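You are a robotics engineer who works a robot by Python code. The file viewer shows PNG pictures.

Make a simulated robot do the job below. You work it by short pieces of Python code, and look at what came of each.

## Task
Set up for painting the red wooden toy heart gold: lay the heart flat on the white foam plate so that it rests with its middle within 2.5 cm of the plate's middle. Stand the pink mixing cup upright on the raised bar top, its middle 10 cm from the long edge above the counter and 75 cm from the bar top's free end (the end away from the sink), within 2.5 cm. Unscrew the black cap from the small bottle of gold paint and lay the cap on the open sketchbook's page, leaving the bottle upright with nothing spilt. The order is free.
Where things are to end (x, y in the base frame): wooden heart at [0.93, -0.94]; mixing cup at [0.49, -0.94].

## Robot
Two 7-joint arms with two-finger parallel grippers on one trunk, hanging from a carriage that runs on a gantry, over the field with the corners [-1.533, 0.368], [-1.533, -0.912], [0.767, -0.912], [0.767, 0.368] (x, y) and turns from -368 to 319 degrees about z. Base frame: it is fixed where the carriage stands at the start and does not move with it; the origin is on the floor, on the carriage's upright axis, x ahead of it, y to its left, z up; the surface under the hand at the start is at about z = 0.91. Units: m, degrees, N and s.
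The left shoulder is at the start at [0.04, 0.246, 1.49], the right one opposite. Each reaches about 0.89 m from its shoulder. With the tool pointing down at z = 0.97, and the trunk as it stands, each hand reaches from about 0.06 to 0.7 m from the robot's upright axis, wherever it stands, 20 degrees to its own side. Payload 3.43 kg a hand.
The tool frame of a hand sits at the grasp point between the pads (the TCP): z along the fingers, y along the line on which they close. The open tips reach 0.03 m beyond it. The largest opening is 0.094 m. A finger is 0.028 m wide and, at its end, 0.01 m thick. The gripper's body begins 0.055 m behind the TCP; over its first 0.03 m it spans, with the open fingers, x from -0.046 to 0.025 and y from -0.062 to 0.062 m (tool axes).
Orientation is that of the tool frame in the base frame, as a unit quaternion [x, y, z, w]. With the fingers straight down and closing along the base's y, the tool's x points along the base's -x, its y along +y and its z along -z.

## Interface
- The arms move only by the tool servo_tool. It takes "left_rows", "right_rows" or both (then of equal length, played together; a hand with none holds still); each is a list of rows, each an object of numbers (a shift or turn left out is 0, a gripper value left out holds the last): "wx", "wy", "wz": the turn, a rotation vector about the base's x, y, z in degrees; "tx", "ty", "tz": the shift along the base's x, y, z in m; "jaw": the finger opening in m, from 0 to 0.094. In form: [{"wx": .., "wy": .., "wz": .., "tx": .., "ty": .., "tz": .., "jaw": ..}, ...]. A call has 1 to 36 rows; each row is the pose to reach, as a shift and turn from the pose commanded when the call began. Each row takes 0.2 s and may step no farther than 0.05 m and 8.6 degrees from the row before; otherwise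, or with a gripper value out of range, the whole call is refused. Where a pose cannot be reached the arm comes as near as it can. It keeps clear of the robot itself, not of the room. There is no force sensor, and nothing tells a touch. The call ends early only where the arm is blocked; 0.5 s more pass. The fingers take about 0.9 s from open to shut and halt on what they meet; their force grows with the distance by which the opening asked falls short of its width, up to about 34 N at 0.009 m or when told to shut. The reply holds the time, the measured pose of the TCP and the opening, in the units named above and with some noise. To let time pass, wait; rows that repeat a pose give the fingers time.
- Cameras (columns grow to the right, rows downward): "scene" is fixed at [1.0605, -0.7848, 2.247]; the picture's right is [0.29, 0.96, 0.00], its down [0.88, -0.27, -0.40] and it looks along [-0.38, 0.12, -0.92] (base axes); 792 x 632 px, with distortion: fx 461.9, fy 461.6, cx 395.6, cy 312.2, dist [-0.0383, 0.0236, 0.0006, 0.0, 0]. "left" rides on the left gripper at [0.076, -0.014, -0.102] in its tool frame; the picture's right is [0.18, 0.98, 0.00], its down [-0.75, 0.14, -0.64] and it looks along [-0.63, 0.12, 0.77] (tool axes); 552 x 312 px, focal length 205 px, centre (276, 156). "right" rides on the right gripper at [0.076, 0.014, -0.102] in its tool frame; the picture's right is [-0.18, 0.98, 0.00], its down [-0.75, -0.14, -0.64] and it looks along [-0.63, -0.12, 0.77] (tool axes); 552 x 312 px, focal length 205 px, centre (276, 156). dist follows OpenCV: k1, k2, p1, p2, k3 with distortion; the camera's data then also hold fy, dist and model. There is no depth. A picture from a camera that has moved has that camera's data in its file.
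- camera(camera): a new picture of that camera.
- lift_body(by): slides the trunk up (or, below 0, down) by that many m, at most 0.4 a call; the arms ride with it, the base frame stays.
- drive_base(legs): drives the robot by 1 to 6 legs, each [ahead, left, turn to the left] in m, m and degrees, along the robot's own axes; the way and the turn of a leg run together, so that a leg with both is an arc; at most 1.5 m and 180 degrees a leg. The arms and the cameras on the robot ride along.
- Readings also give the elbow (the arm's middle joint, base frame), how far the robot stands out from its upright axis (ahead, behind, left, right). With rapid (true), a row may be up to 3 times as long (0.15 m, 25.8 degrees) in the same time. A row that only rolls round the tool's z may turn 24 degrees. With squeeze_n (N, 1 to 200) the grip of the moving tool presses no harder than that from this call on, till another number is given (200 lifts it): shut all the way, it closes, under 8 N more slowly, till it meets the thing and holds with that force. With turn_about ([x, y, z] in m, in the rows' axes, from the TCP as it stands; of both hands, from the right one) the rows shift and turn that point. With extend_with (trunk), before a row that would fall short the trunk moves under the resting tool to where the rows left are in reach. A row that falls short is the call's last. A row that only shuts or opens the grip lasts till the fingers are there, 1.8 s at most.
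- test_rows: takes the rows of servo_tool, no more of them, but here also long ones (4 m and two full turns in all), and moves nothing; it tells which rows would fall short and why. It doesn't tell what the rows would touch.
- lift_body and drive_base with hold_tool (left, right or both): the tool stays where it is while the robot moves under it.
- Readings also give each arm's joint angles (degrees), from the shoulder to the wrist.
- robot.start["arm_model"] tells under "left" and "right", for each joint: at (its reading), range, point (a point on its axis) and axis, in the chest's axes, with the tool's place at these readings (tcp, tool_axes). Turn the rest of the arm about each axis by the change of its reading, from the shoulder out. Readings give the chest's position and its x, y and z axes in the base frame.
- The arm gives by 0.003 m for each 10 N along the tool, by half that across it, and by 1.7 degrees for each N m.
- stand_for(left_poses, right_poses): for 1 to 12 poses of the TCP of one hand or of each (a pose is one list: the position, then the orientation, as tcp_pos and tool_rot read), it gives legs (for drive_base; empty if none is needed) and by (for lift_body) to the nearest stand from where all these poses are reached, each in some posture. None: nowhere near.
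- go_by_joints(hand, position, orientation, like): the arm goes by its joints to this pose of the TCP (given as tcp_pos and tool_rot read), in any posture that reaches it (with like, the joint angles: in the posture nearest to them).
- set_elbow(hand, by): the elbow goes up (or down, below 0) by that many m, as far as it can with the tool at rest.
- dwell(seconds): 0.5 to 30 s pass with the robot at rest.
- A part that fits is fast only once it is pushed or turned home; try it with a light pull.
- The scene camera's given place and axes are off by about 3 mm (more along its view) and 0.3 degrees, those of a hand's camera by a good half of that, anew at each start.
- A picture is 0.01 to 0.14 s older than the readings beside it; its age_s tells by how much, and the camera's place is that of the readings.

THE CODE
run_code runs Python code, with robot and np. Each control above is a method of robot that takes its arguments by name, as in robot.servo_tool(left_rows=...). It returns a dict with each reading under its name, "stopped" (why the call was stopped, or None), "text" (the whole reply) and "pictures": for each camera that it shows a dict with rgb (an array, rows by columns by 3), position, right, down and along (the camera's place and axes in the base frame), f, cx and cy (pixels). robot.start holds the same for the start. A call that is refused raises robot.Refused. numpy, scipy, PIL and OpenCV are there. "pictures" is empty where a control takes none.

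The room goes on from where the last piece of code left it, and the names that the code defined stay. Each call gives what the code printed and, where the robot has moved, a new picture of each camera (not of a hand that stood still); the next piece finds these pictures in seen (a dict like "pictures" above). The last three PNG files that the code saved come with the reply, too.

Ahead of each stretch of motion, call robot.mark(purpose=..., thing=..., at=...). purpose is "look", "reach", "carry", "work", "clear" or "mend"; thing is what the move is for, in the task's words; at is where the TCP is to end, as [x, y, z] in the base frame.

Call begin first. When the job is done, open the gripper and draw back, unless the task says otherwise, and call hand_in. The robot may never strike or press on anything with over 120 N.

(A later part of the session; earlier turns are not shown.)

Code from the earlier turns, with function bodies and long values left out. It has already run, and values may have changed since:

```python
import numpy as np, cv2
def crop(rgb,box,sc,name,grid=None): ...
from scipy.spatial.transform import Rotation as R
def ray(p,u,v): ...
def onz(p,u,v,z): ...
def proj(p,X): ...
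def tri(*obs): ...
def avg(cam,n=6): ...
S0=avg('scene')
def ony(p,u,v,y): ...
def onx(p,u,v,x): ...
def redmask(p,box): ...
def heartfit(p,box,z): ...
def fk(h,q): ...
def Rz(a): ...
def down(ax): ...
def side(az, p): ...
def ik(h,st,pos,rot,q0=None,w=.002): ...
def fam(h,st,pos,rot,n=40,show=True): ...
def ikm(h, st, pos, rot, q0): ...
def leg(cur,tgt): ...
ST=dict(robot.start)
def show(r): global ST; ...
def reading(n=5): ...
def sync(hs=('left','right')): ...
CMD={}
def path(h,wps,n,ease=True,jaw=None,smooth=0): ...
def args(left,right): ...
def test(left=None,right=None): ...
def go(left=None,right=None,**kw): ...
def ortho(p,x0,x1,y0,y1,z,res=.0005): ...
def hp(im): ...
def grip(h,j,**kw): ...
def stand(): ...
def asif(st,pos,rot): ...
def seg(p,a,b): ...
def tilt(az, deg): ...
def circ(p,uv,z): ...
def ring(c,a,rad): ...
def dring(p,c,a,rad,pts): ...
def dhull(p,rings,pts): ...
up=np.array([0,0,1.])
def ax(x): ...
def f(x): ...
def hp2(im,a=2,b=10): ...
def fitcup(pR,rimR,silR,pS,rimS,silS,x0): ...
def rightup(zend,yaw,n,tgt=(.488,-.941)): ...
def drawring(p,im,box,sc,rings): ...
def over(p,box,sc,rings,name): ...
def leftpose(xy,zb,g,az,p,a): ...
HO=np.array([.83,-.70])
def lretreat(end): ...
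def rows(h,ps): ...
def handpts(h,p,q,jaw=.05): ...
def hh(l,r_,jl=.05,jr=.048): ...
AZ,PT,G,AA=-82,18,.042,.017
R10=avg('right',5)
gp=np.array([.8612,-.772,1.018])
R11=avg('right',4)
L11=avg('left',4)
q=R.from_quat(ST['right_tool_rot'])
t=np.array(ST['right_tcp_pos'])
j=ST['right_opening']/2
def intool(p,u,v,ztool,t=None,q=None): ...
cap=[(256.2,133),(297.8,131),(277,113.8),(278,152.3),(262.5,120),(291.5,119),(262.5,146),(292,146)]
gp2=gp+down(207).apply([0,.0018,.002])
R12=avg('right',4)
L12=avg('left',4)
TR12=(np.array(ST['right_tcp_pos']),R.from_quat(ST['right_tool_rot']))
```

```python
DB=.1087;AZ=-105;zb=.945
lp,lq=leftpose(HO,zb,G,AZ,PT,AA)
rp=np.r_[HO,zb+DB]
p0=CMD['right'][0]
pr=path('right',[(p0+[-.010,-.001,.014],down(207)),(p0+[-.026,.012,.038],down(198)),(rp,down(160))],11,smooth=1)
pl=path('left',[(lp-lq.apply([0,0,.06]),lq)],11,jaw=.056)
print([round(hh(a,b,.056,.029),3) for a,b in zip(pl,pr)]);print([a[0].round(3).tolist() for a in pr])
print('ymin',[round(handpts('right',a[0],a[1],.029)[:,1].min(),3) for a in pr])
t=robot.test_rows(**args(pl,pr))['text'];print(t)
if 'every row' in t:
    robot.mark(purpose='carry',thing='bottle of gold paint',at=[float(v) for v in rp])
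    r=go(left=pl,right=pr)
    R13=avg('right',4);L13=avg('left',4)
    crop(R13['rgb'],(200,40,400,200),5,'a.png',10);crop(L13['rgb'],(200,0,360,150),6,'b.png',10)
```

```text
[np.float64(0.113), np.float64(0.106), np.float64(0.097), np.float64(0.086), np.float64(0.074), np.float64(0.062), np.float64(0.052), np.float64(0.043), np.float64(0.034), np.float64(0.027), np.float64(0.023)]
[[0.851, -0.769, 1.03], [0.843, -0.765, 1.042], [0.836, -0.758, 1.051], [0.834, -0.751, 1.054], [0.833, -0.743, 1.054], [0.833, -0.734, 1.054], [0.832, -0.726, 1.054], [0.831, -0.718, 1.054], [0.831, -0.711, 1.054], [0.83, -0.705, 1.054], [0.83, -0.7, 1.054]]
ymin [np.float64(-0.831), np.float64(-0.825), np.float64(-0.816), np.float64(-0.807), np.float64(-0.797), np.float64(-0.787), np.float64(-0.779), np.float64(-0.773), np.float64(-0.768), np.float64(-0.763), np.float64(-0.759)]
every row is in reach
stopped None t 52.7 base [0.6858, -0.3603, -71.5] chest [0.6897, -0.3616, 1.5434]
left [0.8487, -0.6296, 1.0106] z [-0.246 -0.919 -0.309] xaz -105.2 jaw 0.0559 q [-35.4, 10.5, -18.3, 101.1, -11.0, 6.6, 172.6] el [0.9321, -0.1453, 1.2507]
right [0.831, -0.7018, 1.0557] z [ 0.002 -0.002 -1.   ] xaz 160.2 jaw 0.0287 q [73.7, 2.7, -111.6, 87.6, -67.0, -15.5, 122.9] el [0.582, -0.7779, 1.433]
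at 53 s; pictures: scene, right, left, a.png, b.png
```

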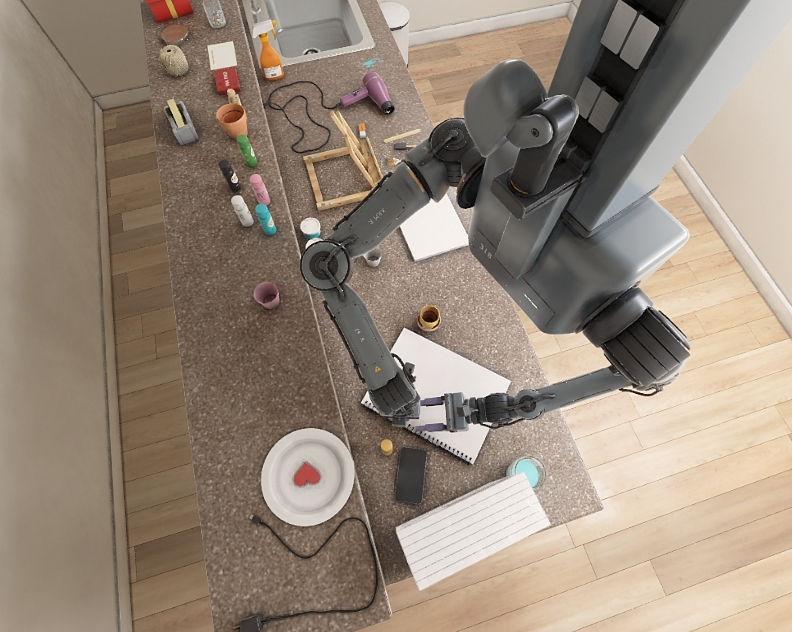

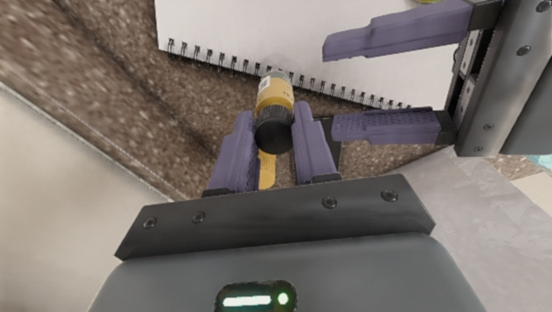

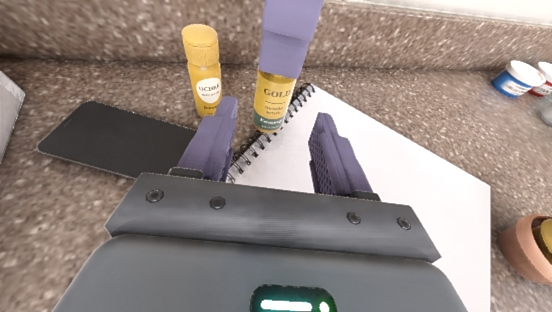

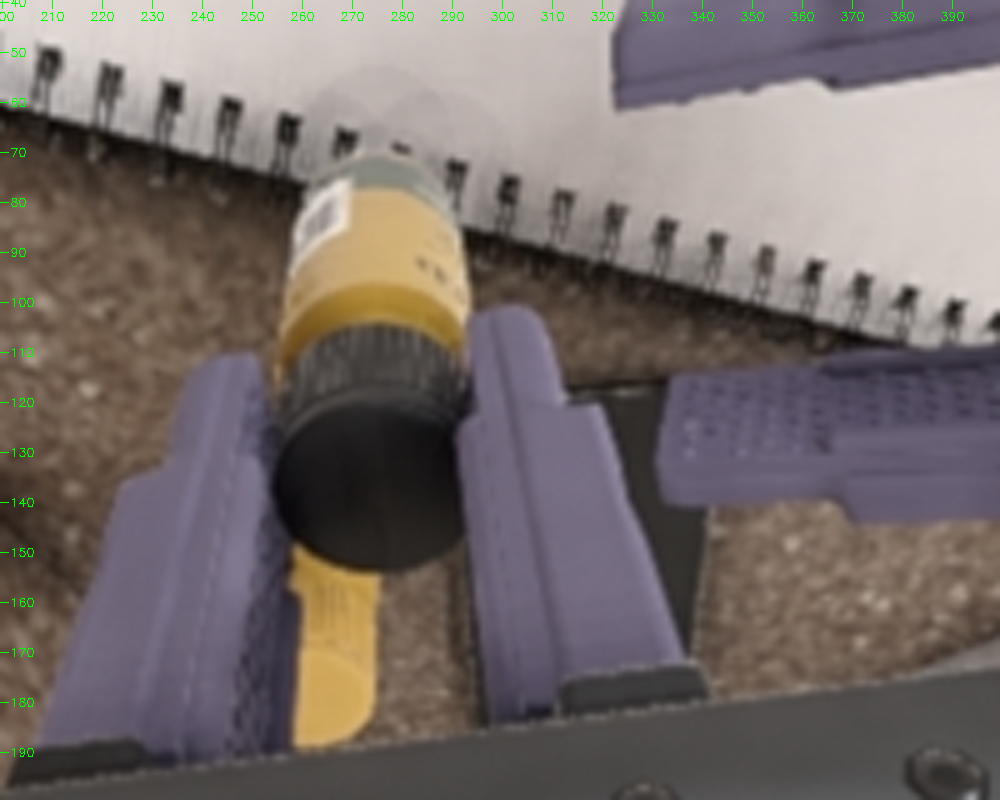

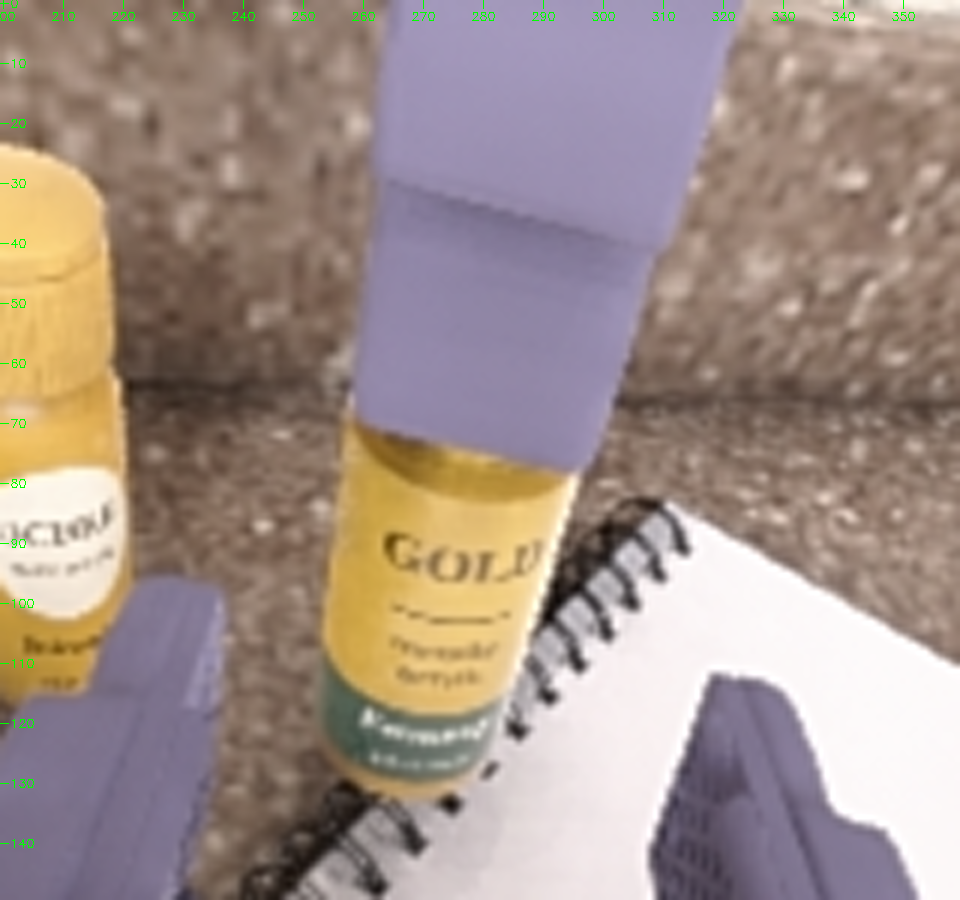

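```python
def meas(h):return np.array(ST[h+'_tcp_pos']),R.from_quat(ST[h+'_tool_rot'])
tl,ql=meas('left');tr_,qr_=meas('right')
for z in(.07,.02):
    Xb=tr_+qr_.apply([-.001,0,DB-z]);print('axis in left tool',ql.inv().apply(Xb-tl).round(4),'px',proj(L13,Xb).round(1),[proj(L13,Xb+ql.apply([0,s_*.0165,0])).round(1) for s_ in(-1,1)])
j=ST['left_opening']/2
for uv in((236.5,97.5),(318,112),(307.7,141)):print(intool(L13,*uv,.03,tl,ql).round(4))
over(L13,(200,0,360,150),6,[ring(tr_+qr_.apply([-.001,0,DB-z]),up,.0165) for z in(0,.02,.062)],'b.png')
print(CMD['left'][0]-tl,CMD['right'][0]-tr_)
```

```text
axis in left tool [ 0.0291 -0.0027  0.0689] px [[278.4  66.2]] [array([[257.8,  62.2]]), array([[298.6,  70.2]])]
axis in left tool [-0.0184 -0.0028  0.0844] px [[269.1 110.4]] [array([[252.7, 107.6]]), array([[285.3, 113.1]])]
[ 0.0151 -0.0294  0.03  ]
[0.0148 0.0284 0.03  ]
[-0.011   0.0283  0.03  ]
[0.00025367 0.00033605 0.00019431] [-0.001   0.0018 -0.002 ]
at 53 s; pictures: b.png
```

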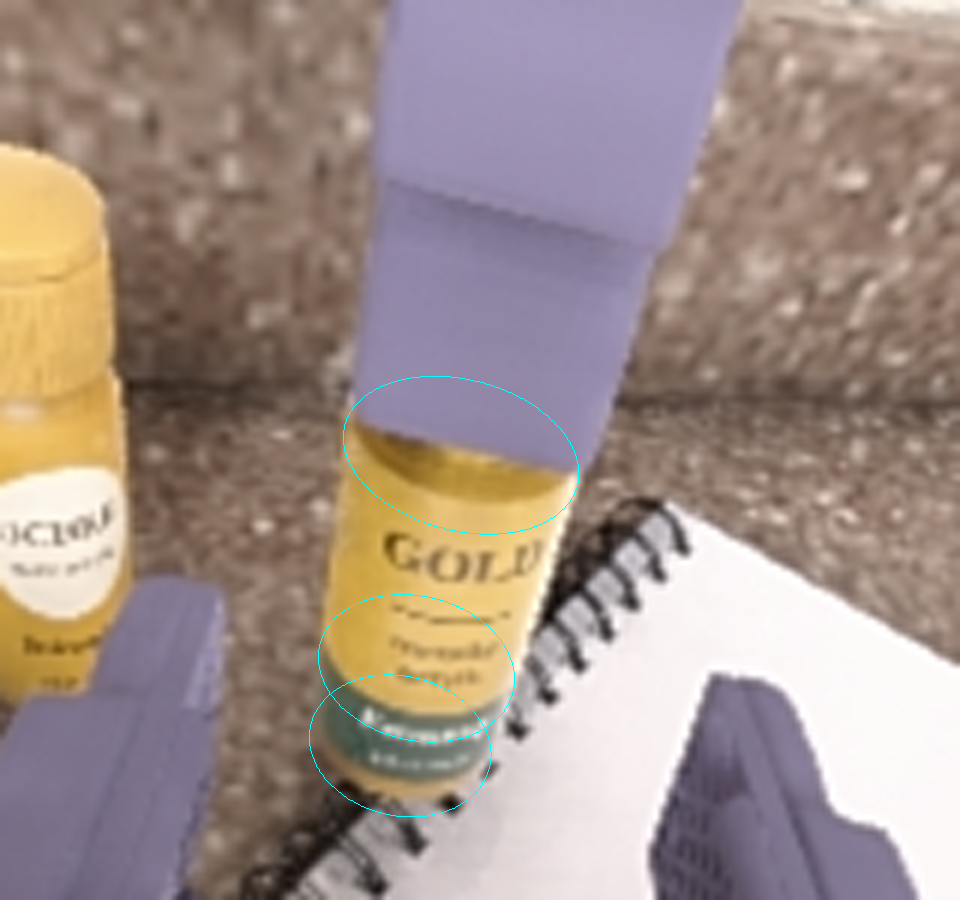

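```python
for zt in(.013,.015,.017):print(intool(R12,275.5,136,zt,*TR12).round(4))
lp2=CMD['left'][0]+lq.apply([0,-.0024,.0612])
pl=path('left',[(lp2,lq)],5)
print('clear',hh((lp2,lq),(tr_,qr_),.056,.029),hh((lp2,lq),(tr_,qr_),.033,.029))
t=robot.test_rows(**args(pl,None))['text'];print(t)
if 'every row' in t:
    robot.mark(purpose='reach',thing='bottle of gold paint',at=[float(v) for v in lp2])
    r=go(left=[(a,b,.048) for a,b,_ in pl],squeeze_n=200)
    L14=avg('left',3);R14=avg('right',3);crop(L14['rgb'],(180,20,380,200),5,'b.png',10);crop(R14['rgb'],(200,0,552,200),3,'a.png',20)
    tl,ql=meas('left');tr_,qr_=meas('right');print(ql.inv().apply(tr_+qr_.apply([-.001,0,DB-.042])-tl))
```

```text
[-0.0002 -0.0008  0.013 ]
[-0.0015 -0.001   0.015 ]
[-0.0029 -0.0013  0.017 ]
clear 0.020587832634895786 0.01577640130836206
every row is in reach
stopped None t 54.0 base [0.6858, -0.3603, -71.5] chest [0.6897, -0.3616, 1.5438]
left [0.8358, -0.6856, 0.9903] z [-0.246 -0.919 -0.309] xaz -105.2 jaw 0.0477 q [-28.3, -3.3, -8.9, 91.3, -22.9, 3.2, 162.5] el [0.8722, -0.2055, 1.2309]
right [0.831, -0.7021, 1.0557] z [-0.001 -0.004 -1.   ] xaz 160.3 jaw 0.0287 q [73.6, 2.7, -111.6, 87.5, -66.9, -15.5, 122.7] el [0.582, -0.7779, 1.433]
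[ 0.00418093 -0.00066029  0.01707111]
at 54 s; pictures: scene, left, b.png, a.png
```

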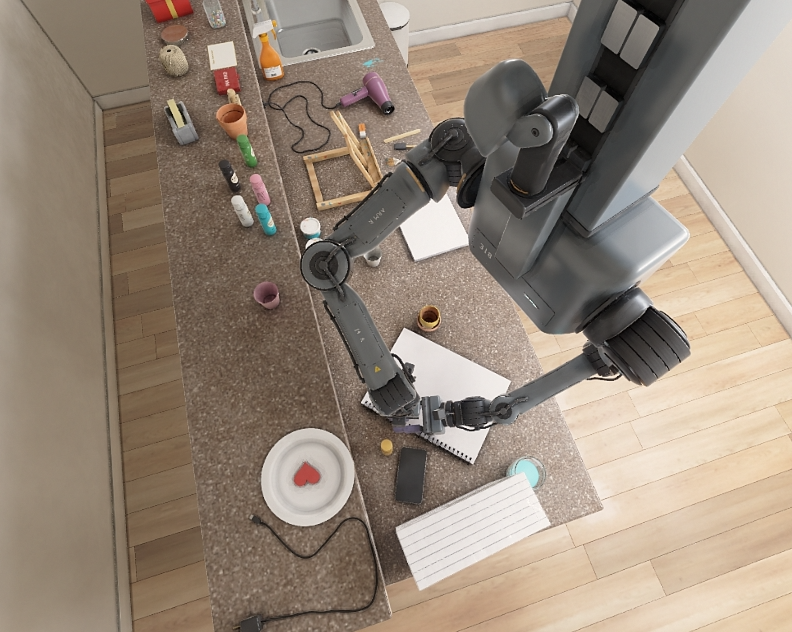

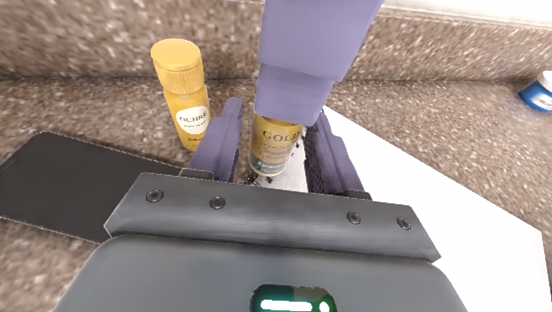

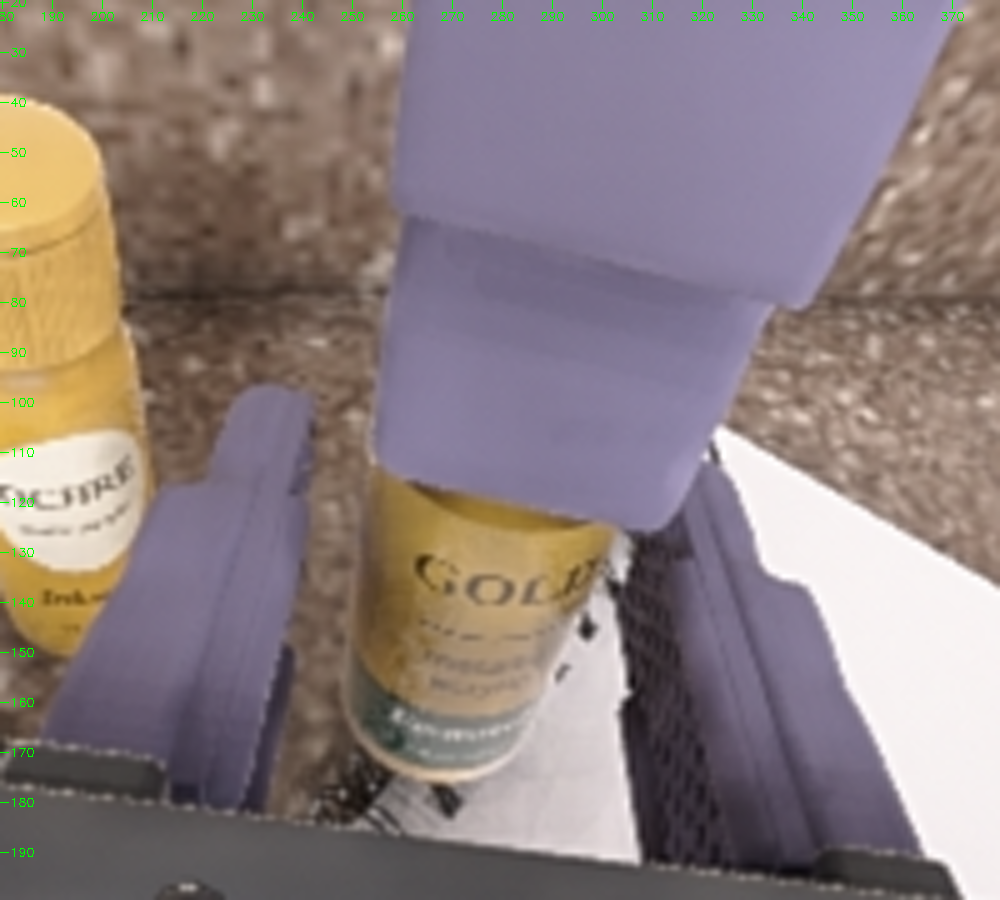

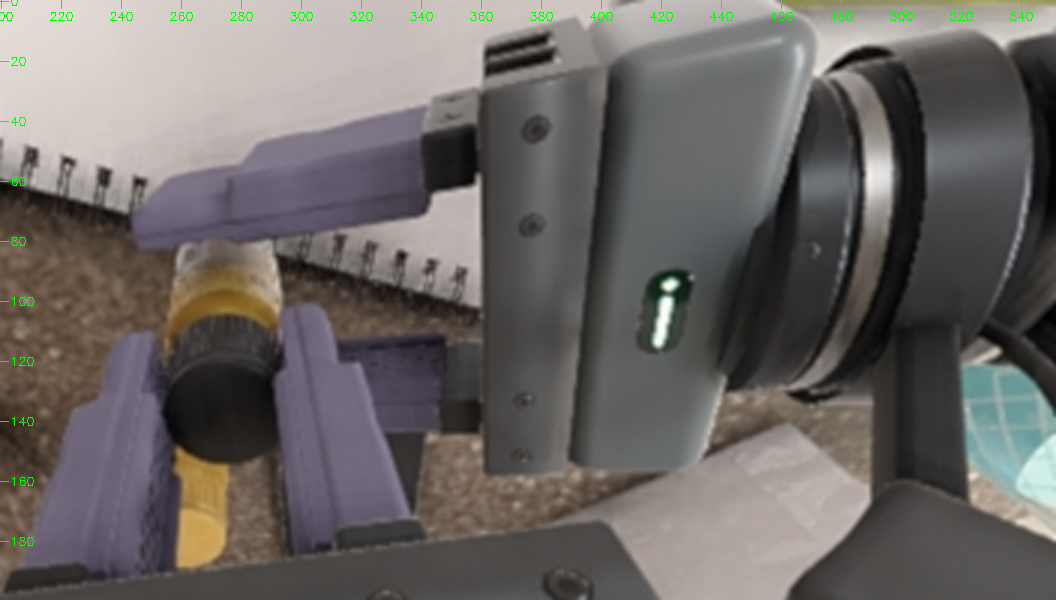

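```python
for uv in((463.5,147.5),(477.5,144.5)):print('box corner behind TCP',(onx(S0,*uv,.446)-[.4,-.4376,1.4627]).round(4))
lp3=lp2+[0,0,.0045]
print('turn clearance',[round(hh((lp3+[0,0,-.002],lq),(tr_,down(a)),.033,.029),3) for a in range(160,500,30)])
r=go(left=[(lp3,lq,.04)])
robot.mark(purpose='work',thing='black cap of the gold paint bottle',at=[.83,-.70,1.058])
r=grip('left',0)
L15=avg('left',3);R15=avg('right',3);crop(L15['rgb'],(180,20,380,200),5,'b.png',10);crop(R15['rgb'],(200,40,400,200),5,'a.png',10)
tl,ql=meas('left');tr_,qr_=meas('right');BL=ql.inv().apply(tr_+qr_.apply([-.001,0,DB])-tl);AL=ql.inv().apply(qr_.apply([0,0,-1]));print('bottom in left tool',BL,AL)
```

```text
box corner behind TCP [ 0.046  -0.0156  0.0616]
box corner behind TCP [0.046  0.0151 0.0608]
turn clearance [np.float64(0.014), np.float64(0.015), np.float64(0.014), np.float64(0.016), np.float64(0.014), np.float64(0.015), np.float64(0.014), np.float64(0.015), np.float64(0.014), np.float64(0.016), np.float64(0.014), np.float64(0.015)]
stopped None t 54.7 base [0.6858, -0.3603, -71.5] chest [0.6896, -0.3616, 1.5438]
left [0.8337, -0.6853, 0.9959] z [-0.247 -0.918 -0.31 ] xaz -105.0 jaw 0.0399 q [-28.9, -3.3, -9.0, 92.4, -22.9, 2.6, 162.6] el [0.8704, -0.1987, 1.2308]
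right [0.8309, -0.7022, 1.0557] z [ 0.002 -0.002 -1.   ] xaz 160.3 jaw 0.0287 q [73.6, 2.7, -111.7, 87.5, -66.9, -15.5, 122.7] el [0.582, -0.7779, 1.433]
stopped None t 55.7 base [0.6858, -0.3603, -71.5] chest [0.6897, -0.3616, 1.5438]
left [0.8345, -0.6851, 0.9948] z [-0.246 -0.918 -0.311] xaz -104.8 jaw 0.0314 q [-28.9, -3.3, -8.9, 92.5, -22.9, 2.5, 162.7] el [0.8687, -0.2017, 1.2307]
right [0.8295, -0.7008, 1.0549] z [-0.002 -0.002 -1.   ] xaz 160.3 jaw 0.0287 q [73.6, 2.7, -111.7, 87.5, -67.0, -15.4, 122.7] el [0.582, -0.7779, 1.433]
bottom in left tool [-4.09842613e-02 -8.71753939e-05  3.10456419e-02] [ 9.49842250e-01 -7.24519821e-04 -3.12728597e-01]
at 56 s; pictures: scene, left, b.png, a.png
```

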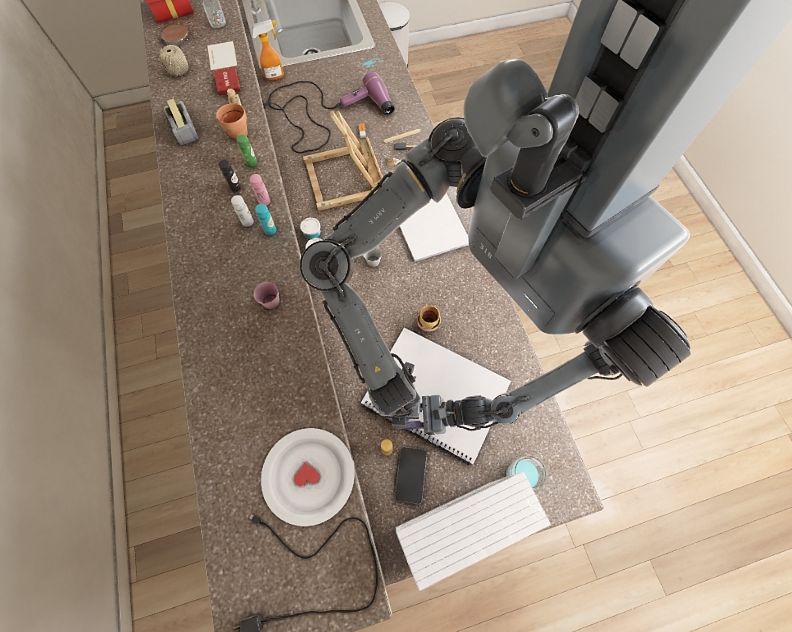

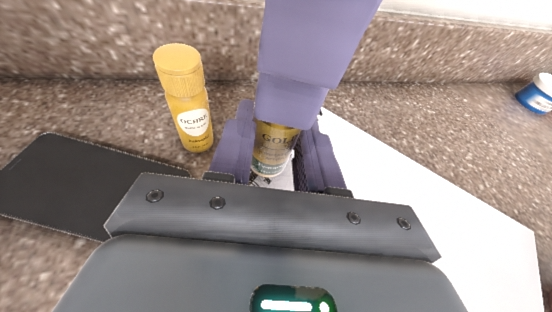

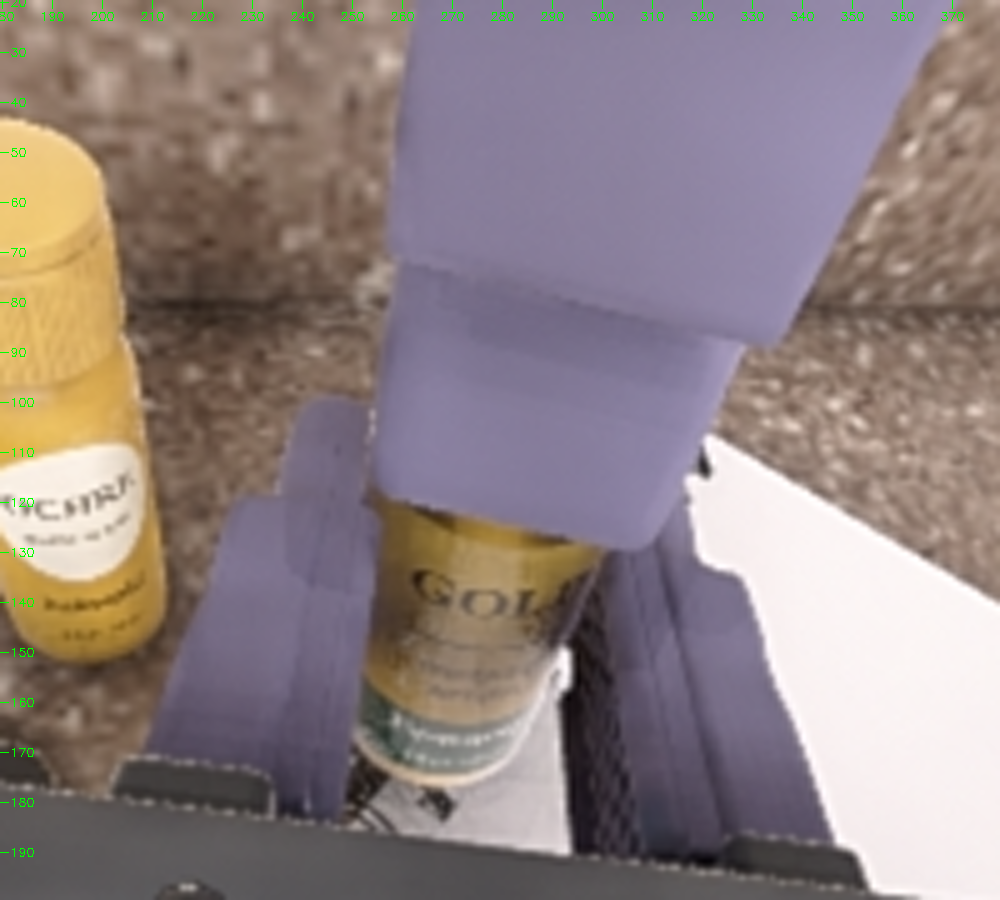

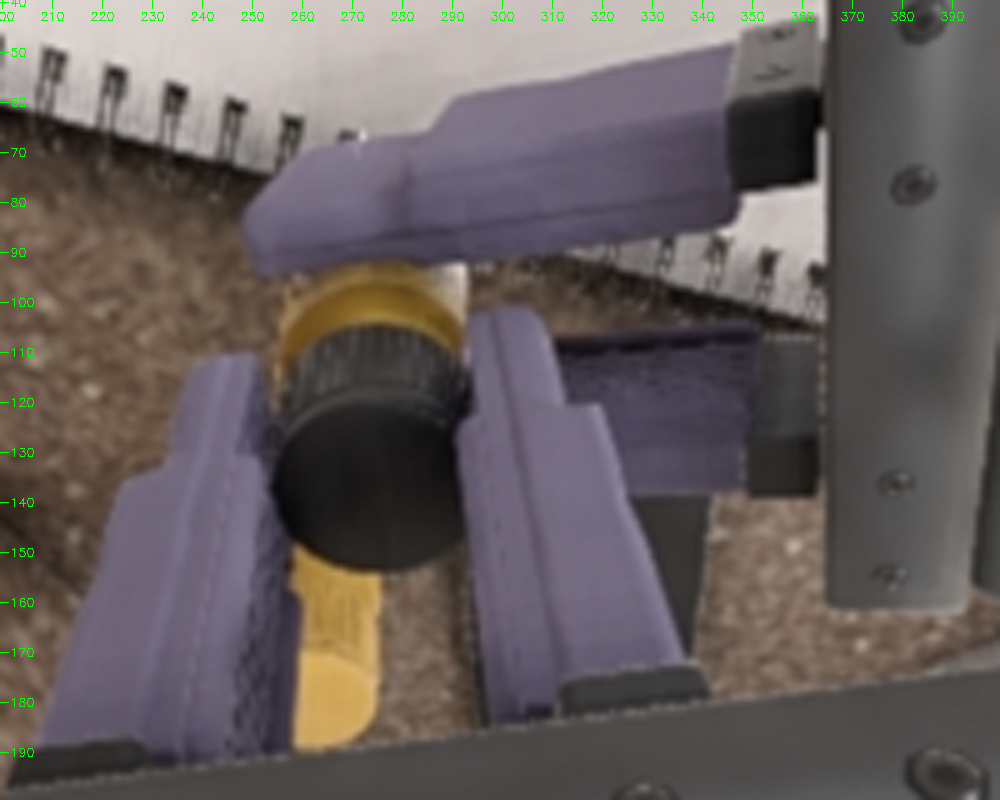

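```python
AXP=CMD['right'][0]+CMD['right'][1].apply([-.0008,0,0]);ANG=160.;Z0=AXP[2];TURN=0.
def unscrew(d,n,pitch=.003):
    global ANG,TURN
    ps=[]
    for i in range(1,n+1):
        a=ANG+d*i/n;q=down(a);ps.append((np.r_[AXP[:2],Z0+pitch*(TURN+d*i/n)/360]-q.apply([-.0008,0,0]),q,None))
    r=go(right=ps);ANG+=d;TURN+=d;return r
r=unscrew(72,9)
L16=avg('left',3);R16=avg('right',3);crop(L16['rgb'],(180,20,380,200),5,'b.png',10);crop(R16['rgb'],(200,40,400,200),5,'a.png',10)
```

```text
stopped None t 58.2 base [0.6858, -0.3603, -71.5] chest [0.6887, -0.3609, 1.5393]
left [0.8343, -0.6848, 0.9946] z [-0.245 -0.919 -0.31 ] xaz -105.0 jaw 0.0307 q [-29.1, -3.3, -8.9, 92.9, -22.9, 2.4, 162.7] el [0.8702, -0.2004, 1.232]
right [0.8311, -0.7022, 1.0547] z [ 0.     0.004 -1.   ] xaz -127.9 jaw 0.0287 q [83.8, -2.5, -124.9, 90.1, -55.3, -6.1, 58.7] el [0.6109, -0.7812, 1.4838]
at 58 s; pictures: scene, right, b.png, a.png
```

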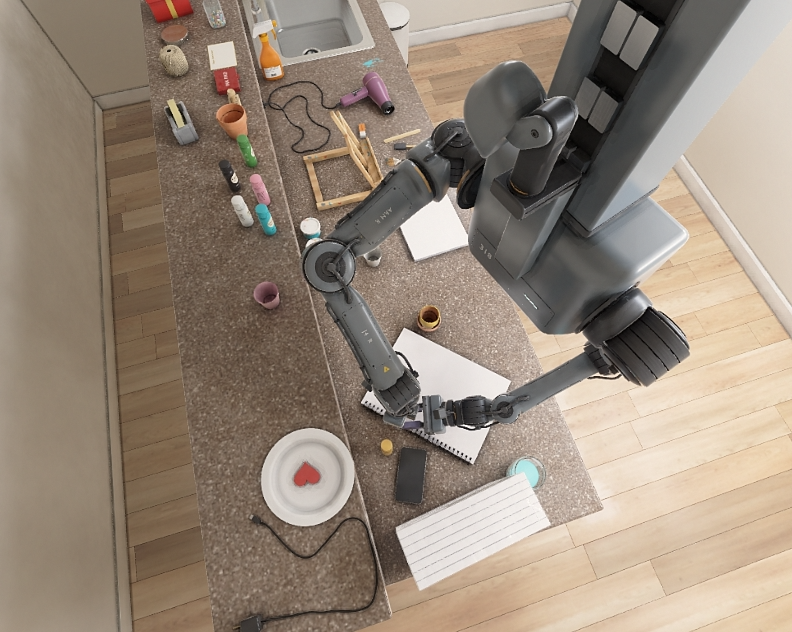

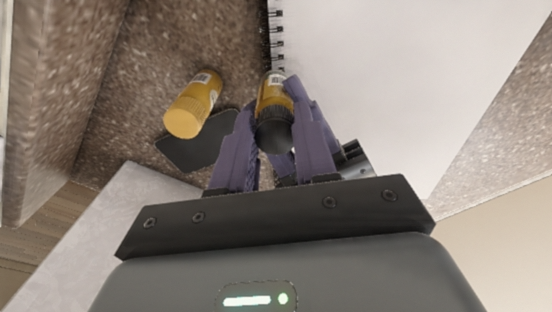

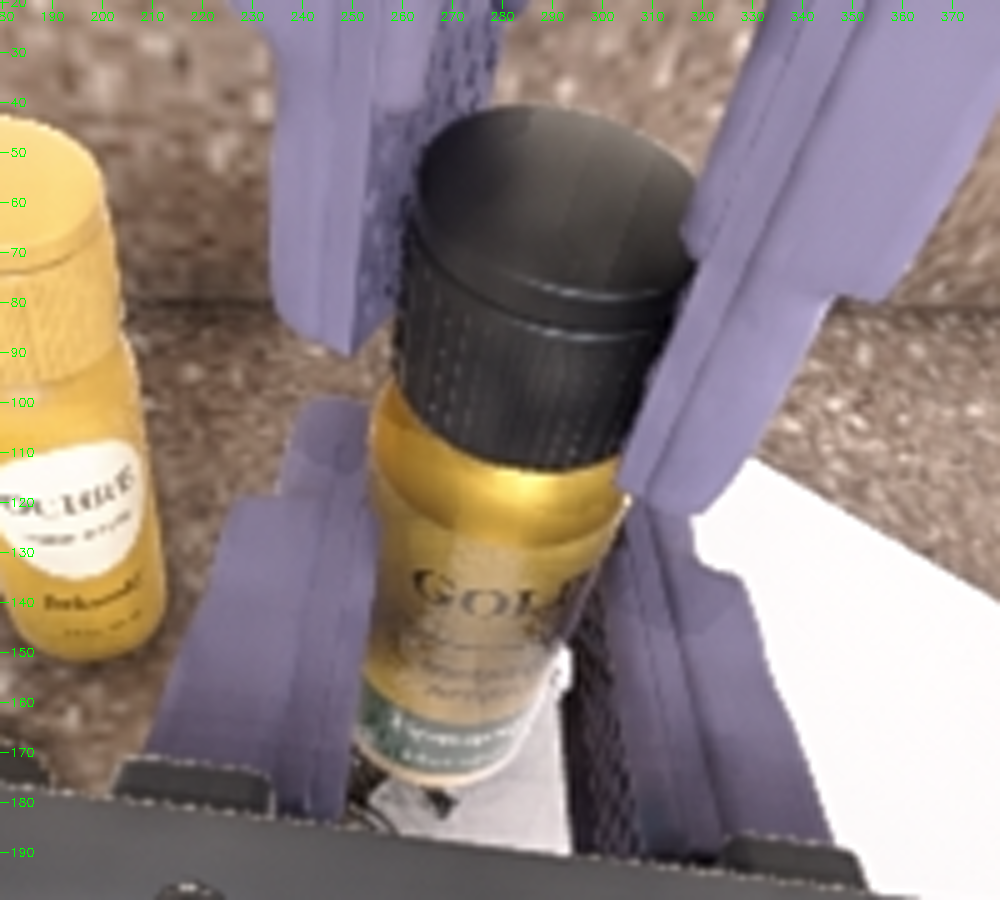

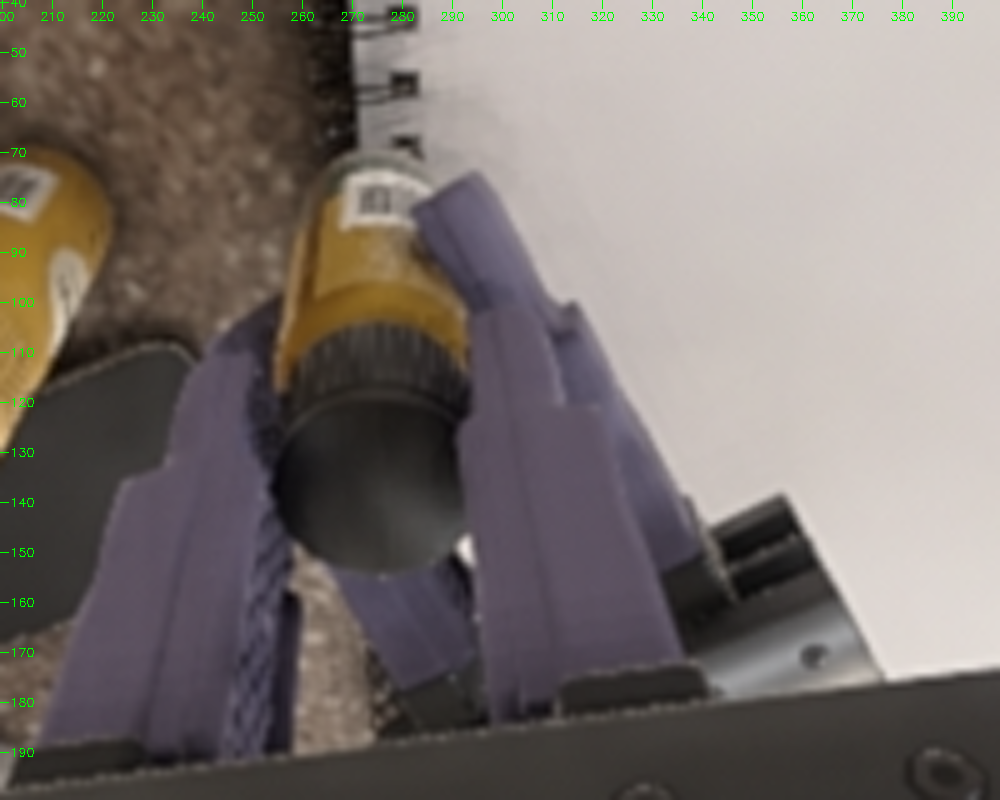

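```python
r=unscrew(220,26)
L17=avg('left',3);R17=avg('right',3);crop(L17['rgb'],(180,20,380,200),5,'b.png',10);crop(R17['rgb'],(200,40,400,200),5,'a.png',10)
```

```text
stopped None t 63.7 base [0.6858, -0.3603, -71.5] chest [0.6888, -0.3609, 1.539]
left [0.8343, -0.6849, 0.9945] z [-0.246 -0.918 -0.311] xaz -104.8 jaw 0.0307 q [-29.2, -3.3, -8.9, 93.0, -22.9, 2.3, 162.8] el [0.8678, -0.1994, 1.232]
right [0.8309, -0.7008, 1.0579] z [-0.006 -0.003 -1.   ] xaz 92.1 jaw 0.0287 q [89.9, -7.5, -132.9, 91.8, -47.3, -1.3, -155.1] el [0.638, -0.7726, 1.5197]
at 64 s; pictures: scene, right, b.png, a.png
```

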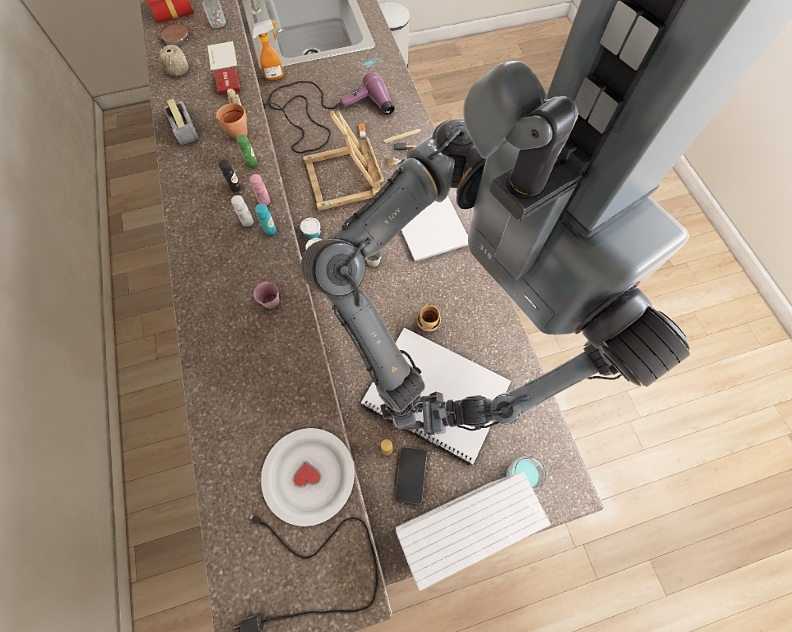

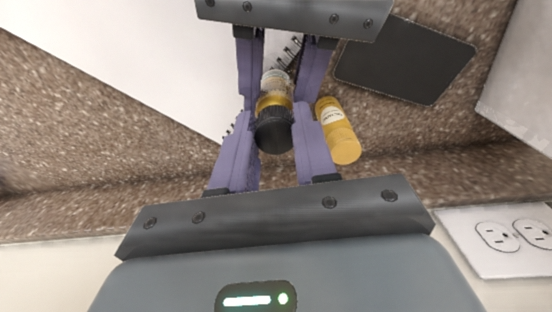

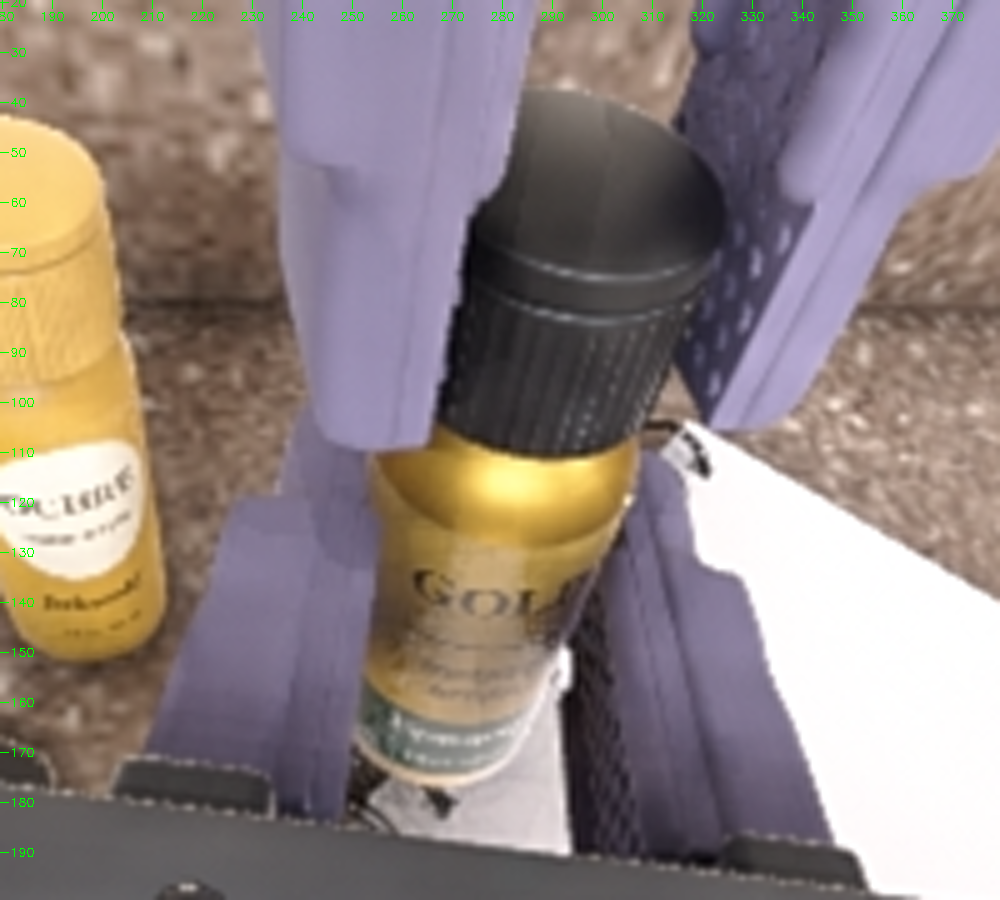

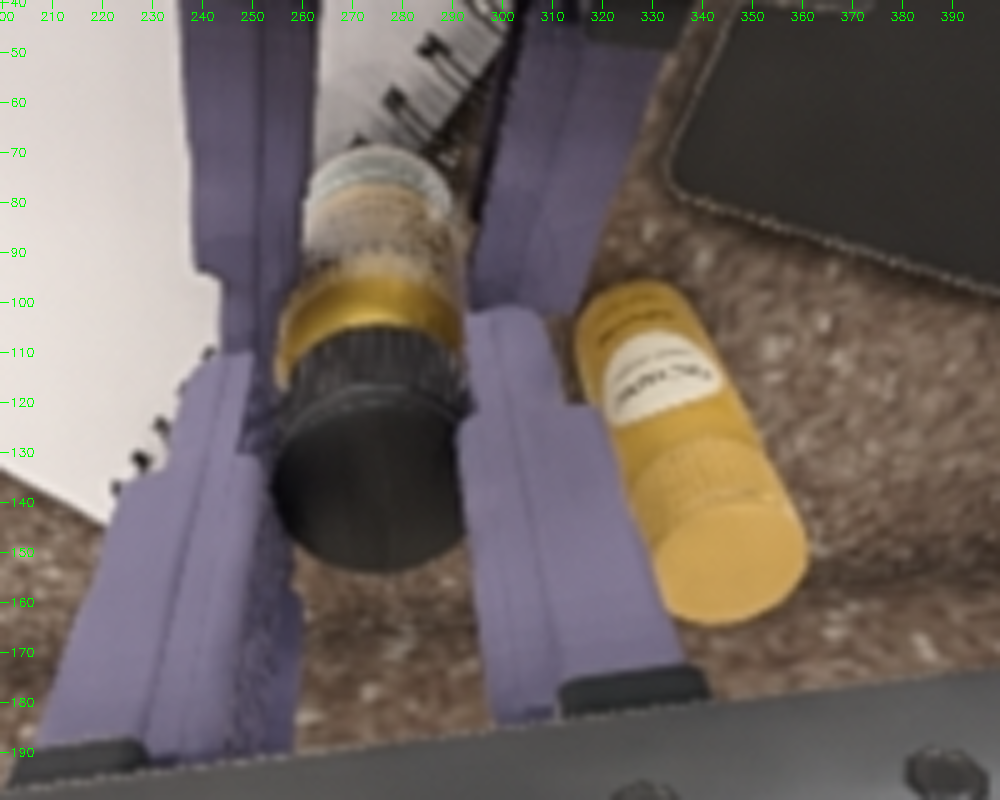

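```python
p=CMD['right'][0]
r=go(right=[(p+[0,0,.001],down(ANG+7),None),(p+[0,0,.003],down(ANG+13),None),(p+[0,0,.005],down(ANG+13),None)]);ANG+=13;TURN+=13
L18=avg('left',3);crop(L18['rgb'],(180,20,380,200),5,'b.png',10)
```

```text
stopped None t 64.5 base [0.6858, -0.3603, -71.5] chest [0.6887, -0.3609, 1.539]
left [0.8343, -0.6852, 0.9982] z [-0.245 -0.921 -0.303] xaz -104.9 jaw 0.0307 q [-29.2, -3.3, -8.9, 93.2, -23.0, 2.4, 162.8] el [0.8678, -0.1994, 1.232]
right [0.8286, -0.7004, 1.0596] z [-0.006 -0.005 -1.   ] xaz 105.1 jaw 0.0287 q [91.9, -9.0, -135.1, 92.6, -44.9, 0.0, -166.1] el [0.6442, -0.7685, 1.5312]
at 65 s; pictures: scene, right, b.png
```

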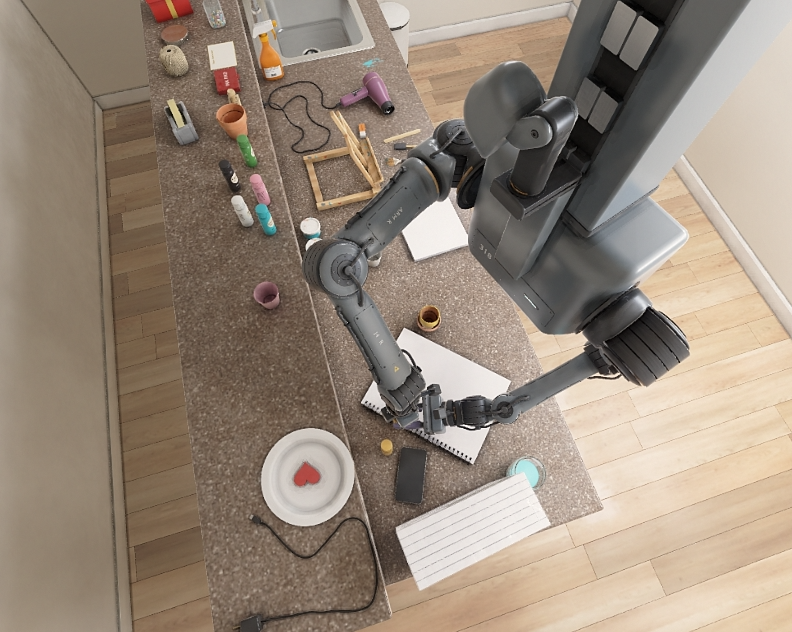

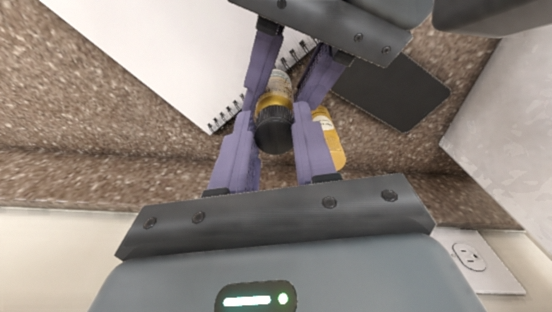

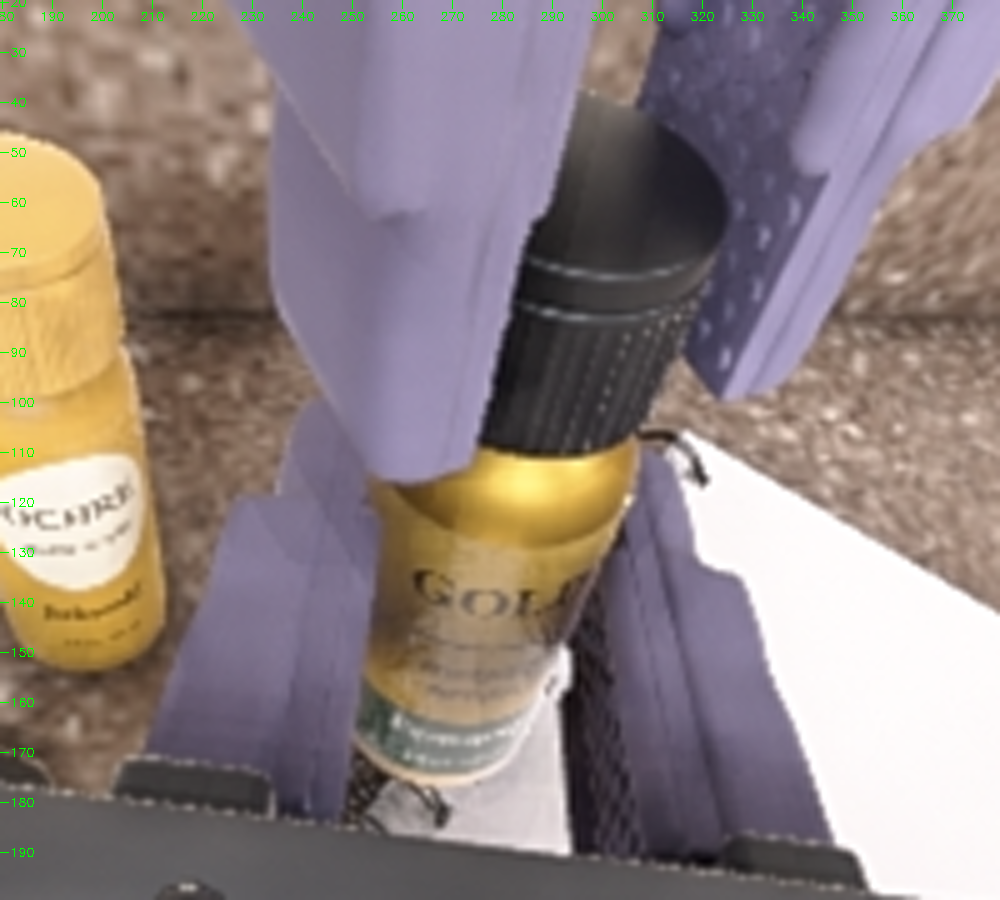

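```python
pz=np.r_[AXP[:2],Z0+.0028]
r=go(right=[(pz,down(ANG),None),(pz,down(ANG),.041),(pz,down(ANG),.041),(pz,down(ANG),.041)])
if r['right_opening']>.038:
    back=330;n=16
    ps=[(pz,down(ANG-back*i/n),.041) for i in range(1,n+1)]
    t=robot.test_rows(**args(None,ps))['text'];print(t)
    r=go(right=ps);ANG-=back
    L19=avg('left',3);R19=avg('right',3);crop(L19['rgb'],(180,20,380,200),5,'b.png',10);crop(R19['rgb'],(200,40,400,200),5,'a.png',10)
```

```text
stopped None t 65.6 base [0.6858, -0.3603, -71.5] chest [0.6887, -0.3609, 1.539]
left [0.8347, -0.6852, 0.9954] z [-0.246 -0.919 -0.309] xaz -105.2 jaw 0.0307 q [-29.1, -3.3, -8.9, 93.0, -22.9, 2.2, 162.7] el [0.8682, -0.1935, 1.2314]
right [0.8298, -0.7014, 1.0576] z [-0.001  0.006 -1.   ] xaz 105.1 jaw 0.0407 q [91.6, -8.7, -135.3, 92.1, -44.4, 0.4, -166.7] el [0.6402, -0.7688, 1.5295]
every row is in reach
stopped None t 69.3 base [0.6858, -0.3603, -71.5] chest [0.6896, -0.3622, 1.5433]
left [0.8349, -0.6852, 0.9953] z [-0.246 -0.919 -0.309] xaz -105.2 jaw 0.0307 q [-28.8, -3.3, -8.9, 92.2, -22.9, 2.7, 162.6] el [0.867, -0.2021, 1.2344]
right [0.8313, -0.6993, 1.0576] z [-0.002 -0.004 -1.   ] xaz 134.8 jaw 0.0407 q [68.8, 4.2, -105.1, 86.4, -72.1, -20.3, 145.2] el [0.569, -0.7736, 1.4112]
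at 69 s; pictures: scene, right, b.png, a.png
```

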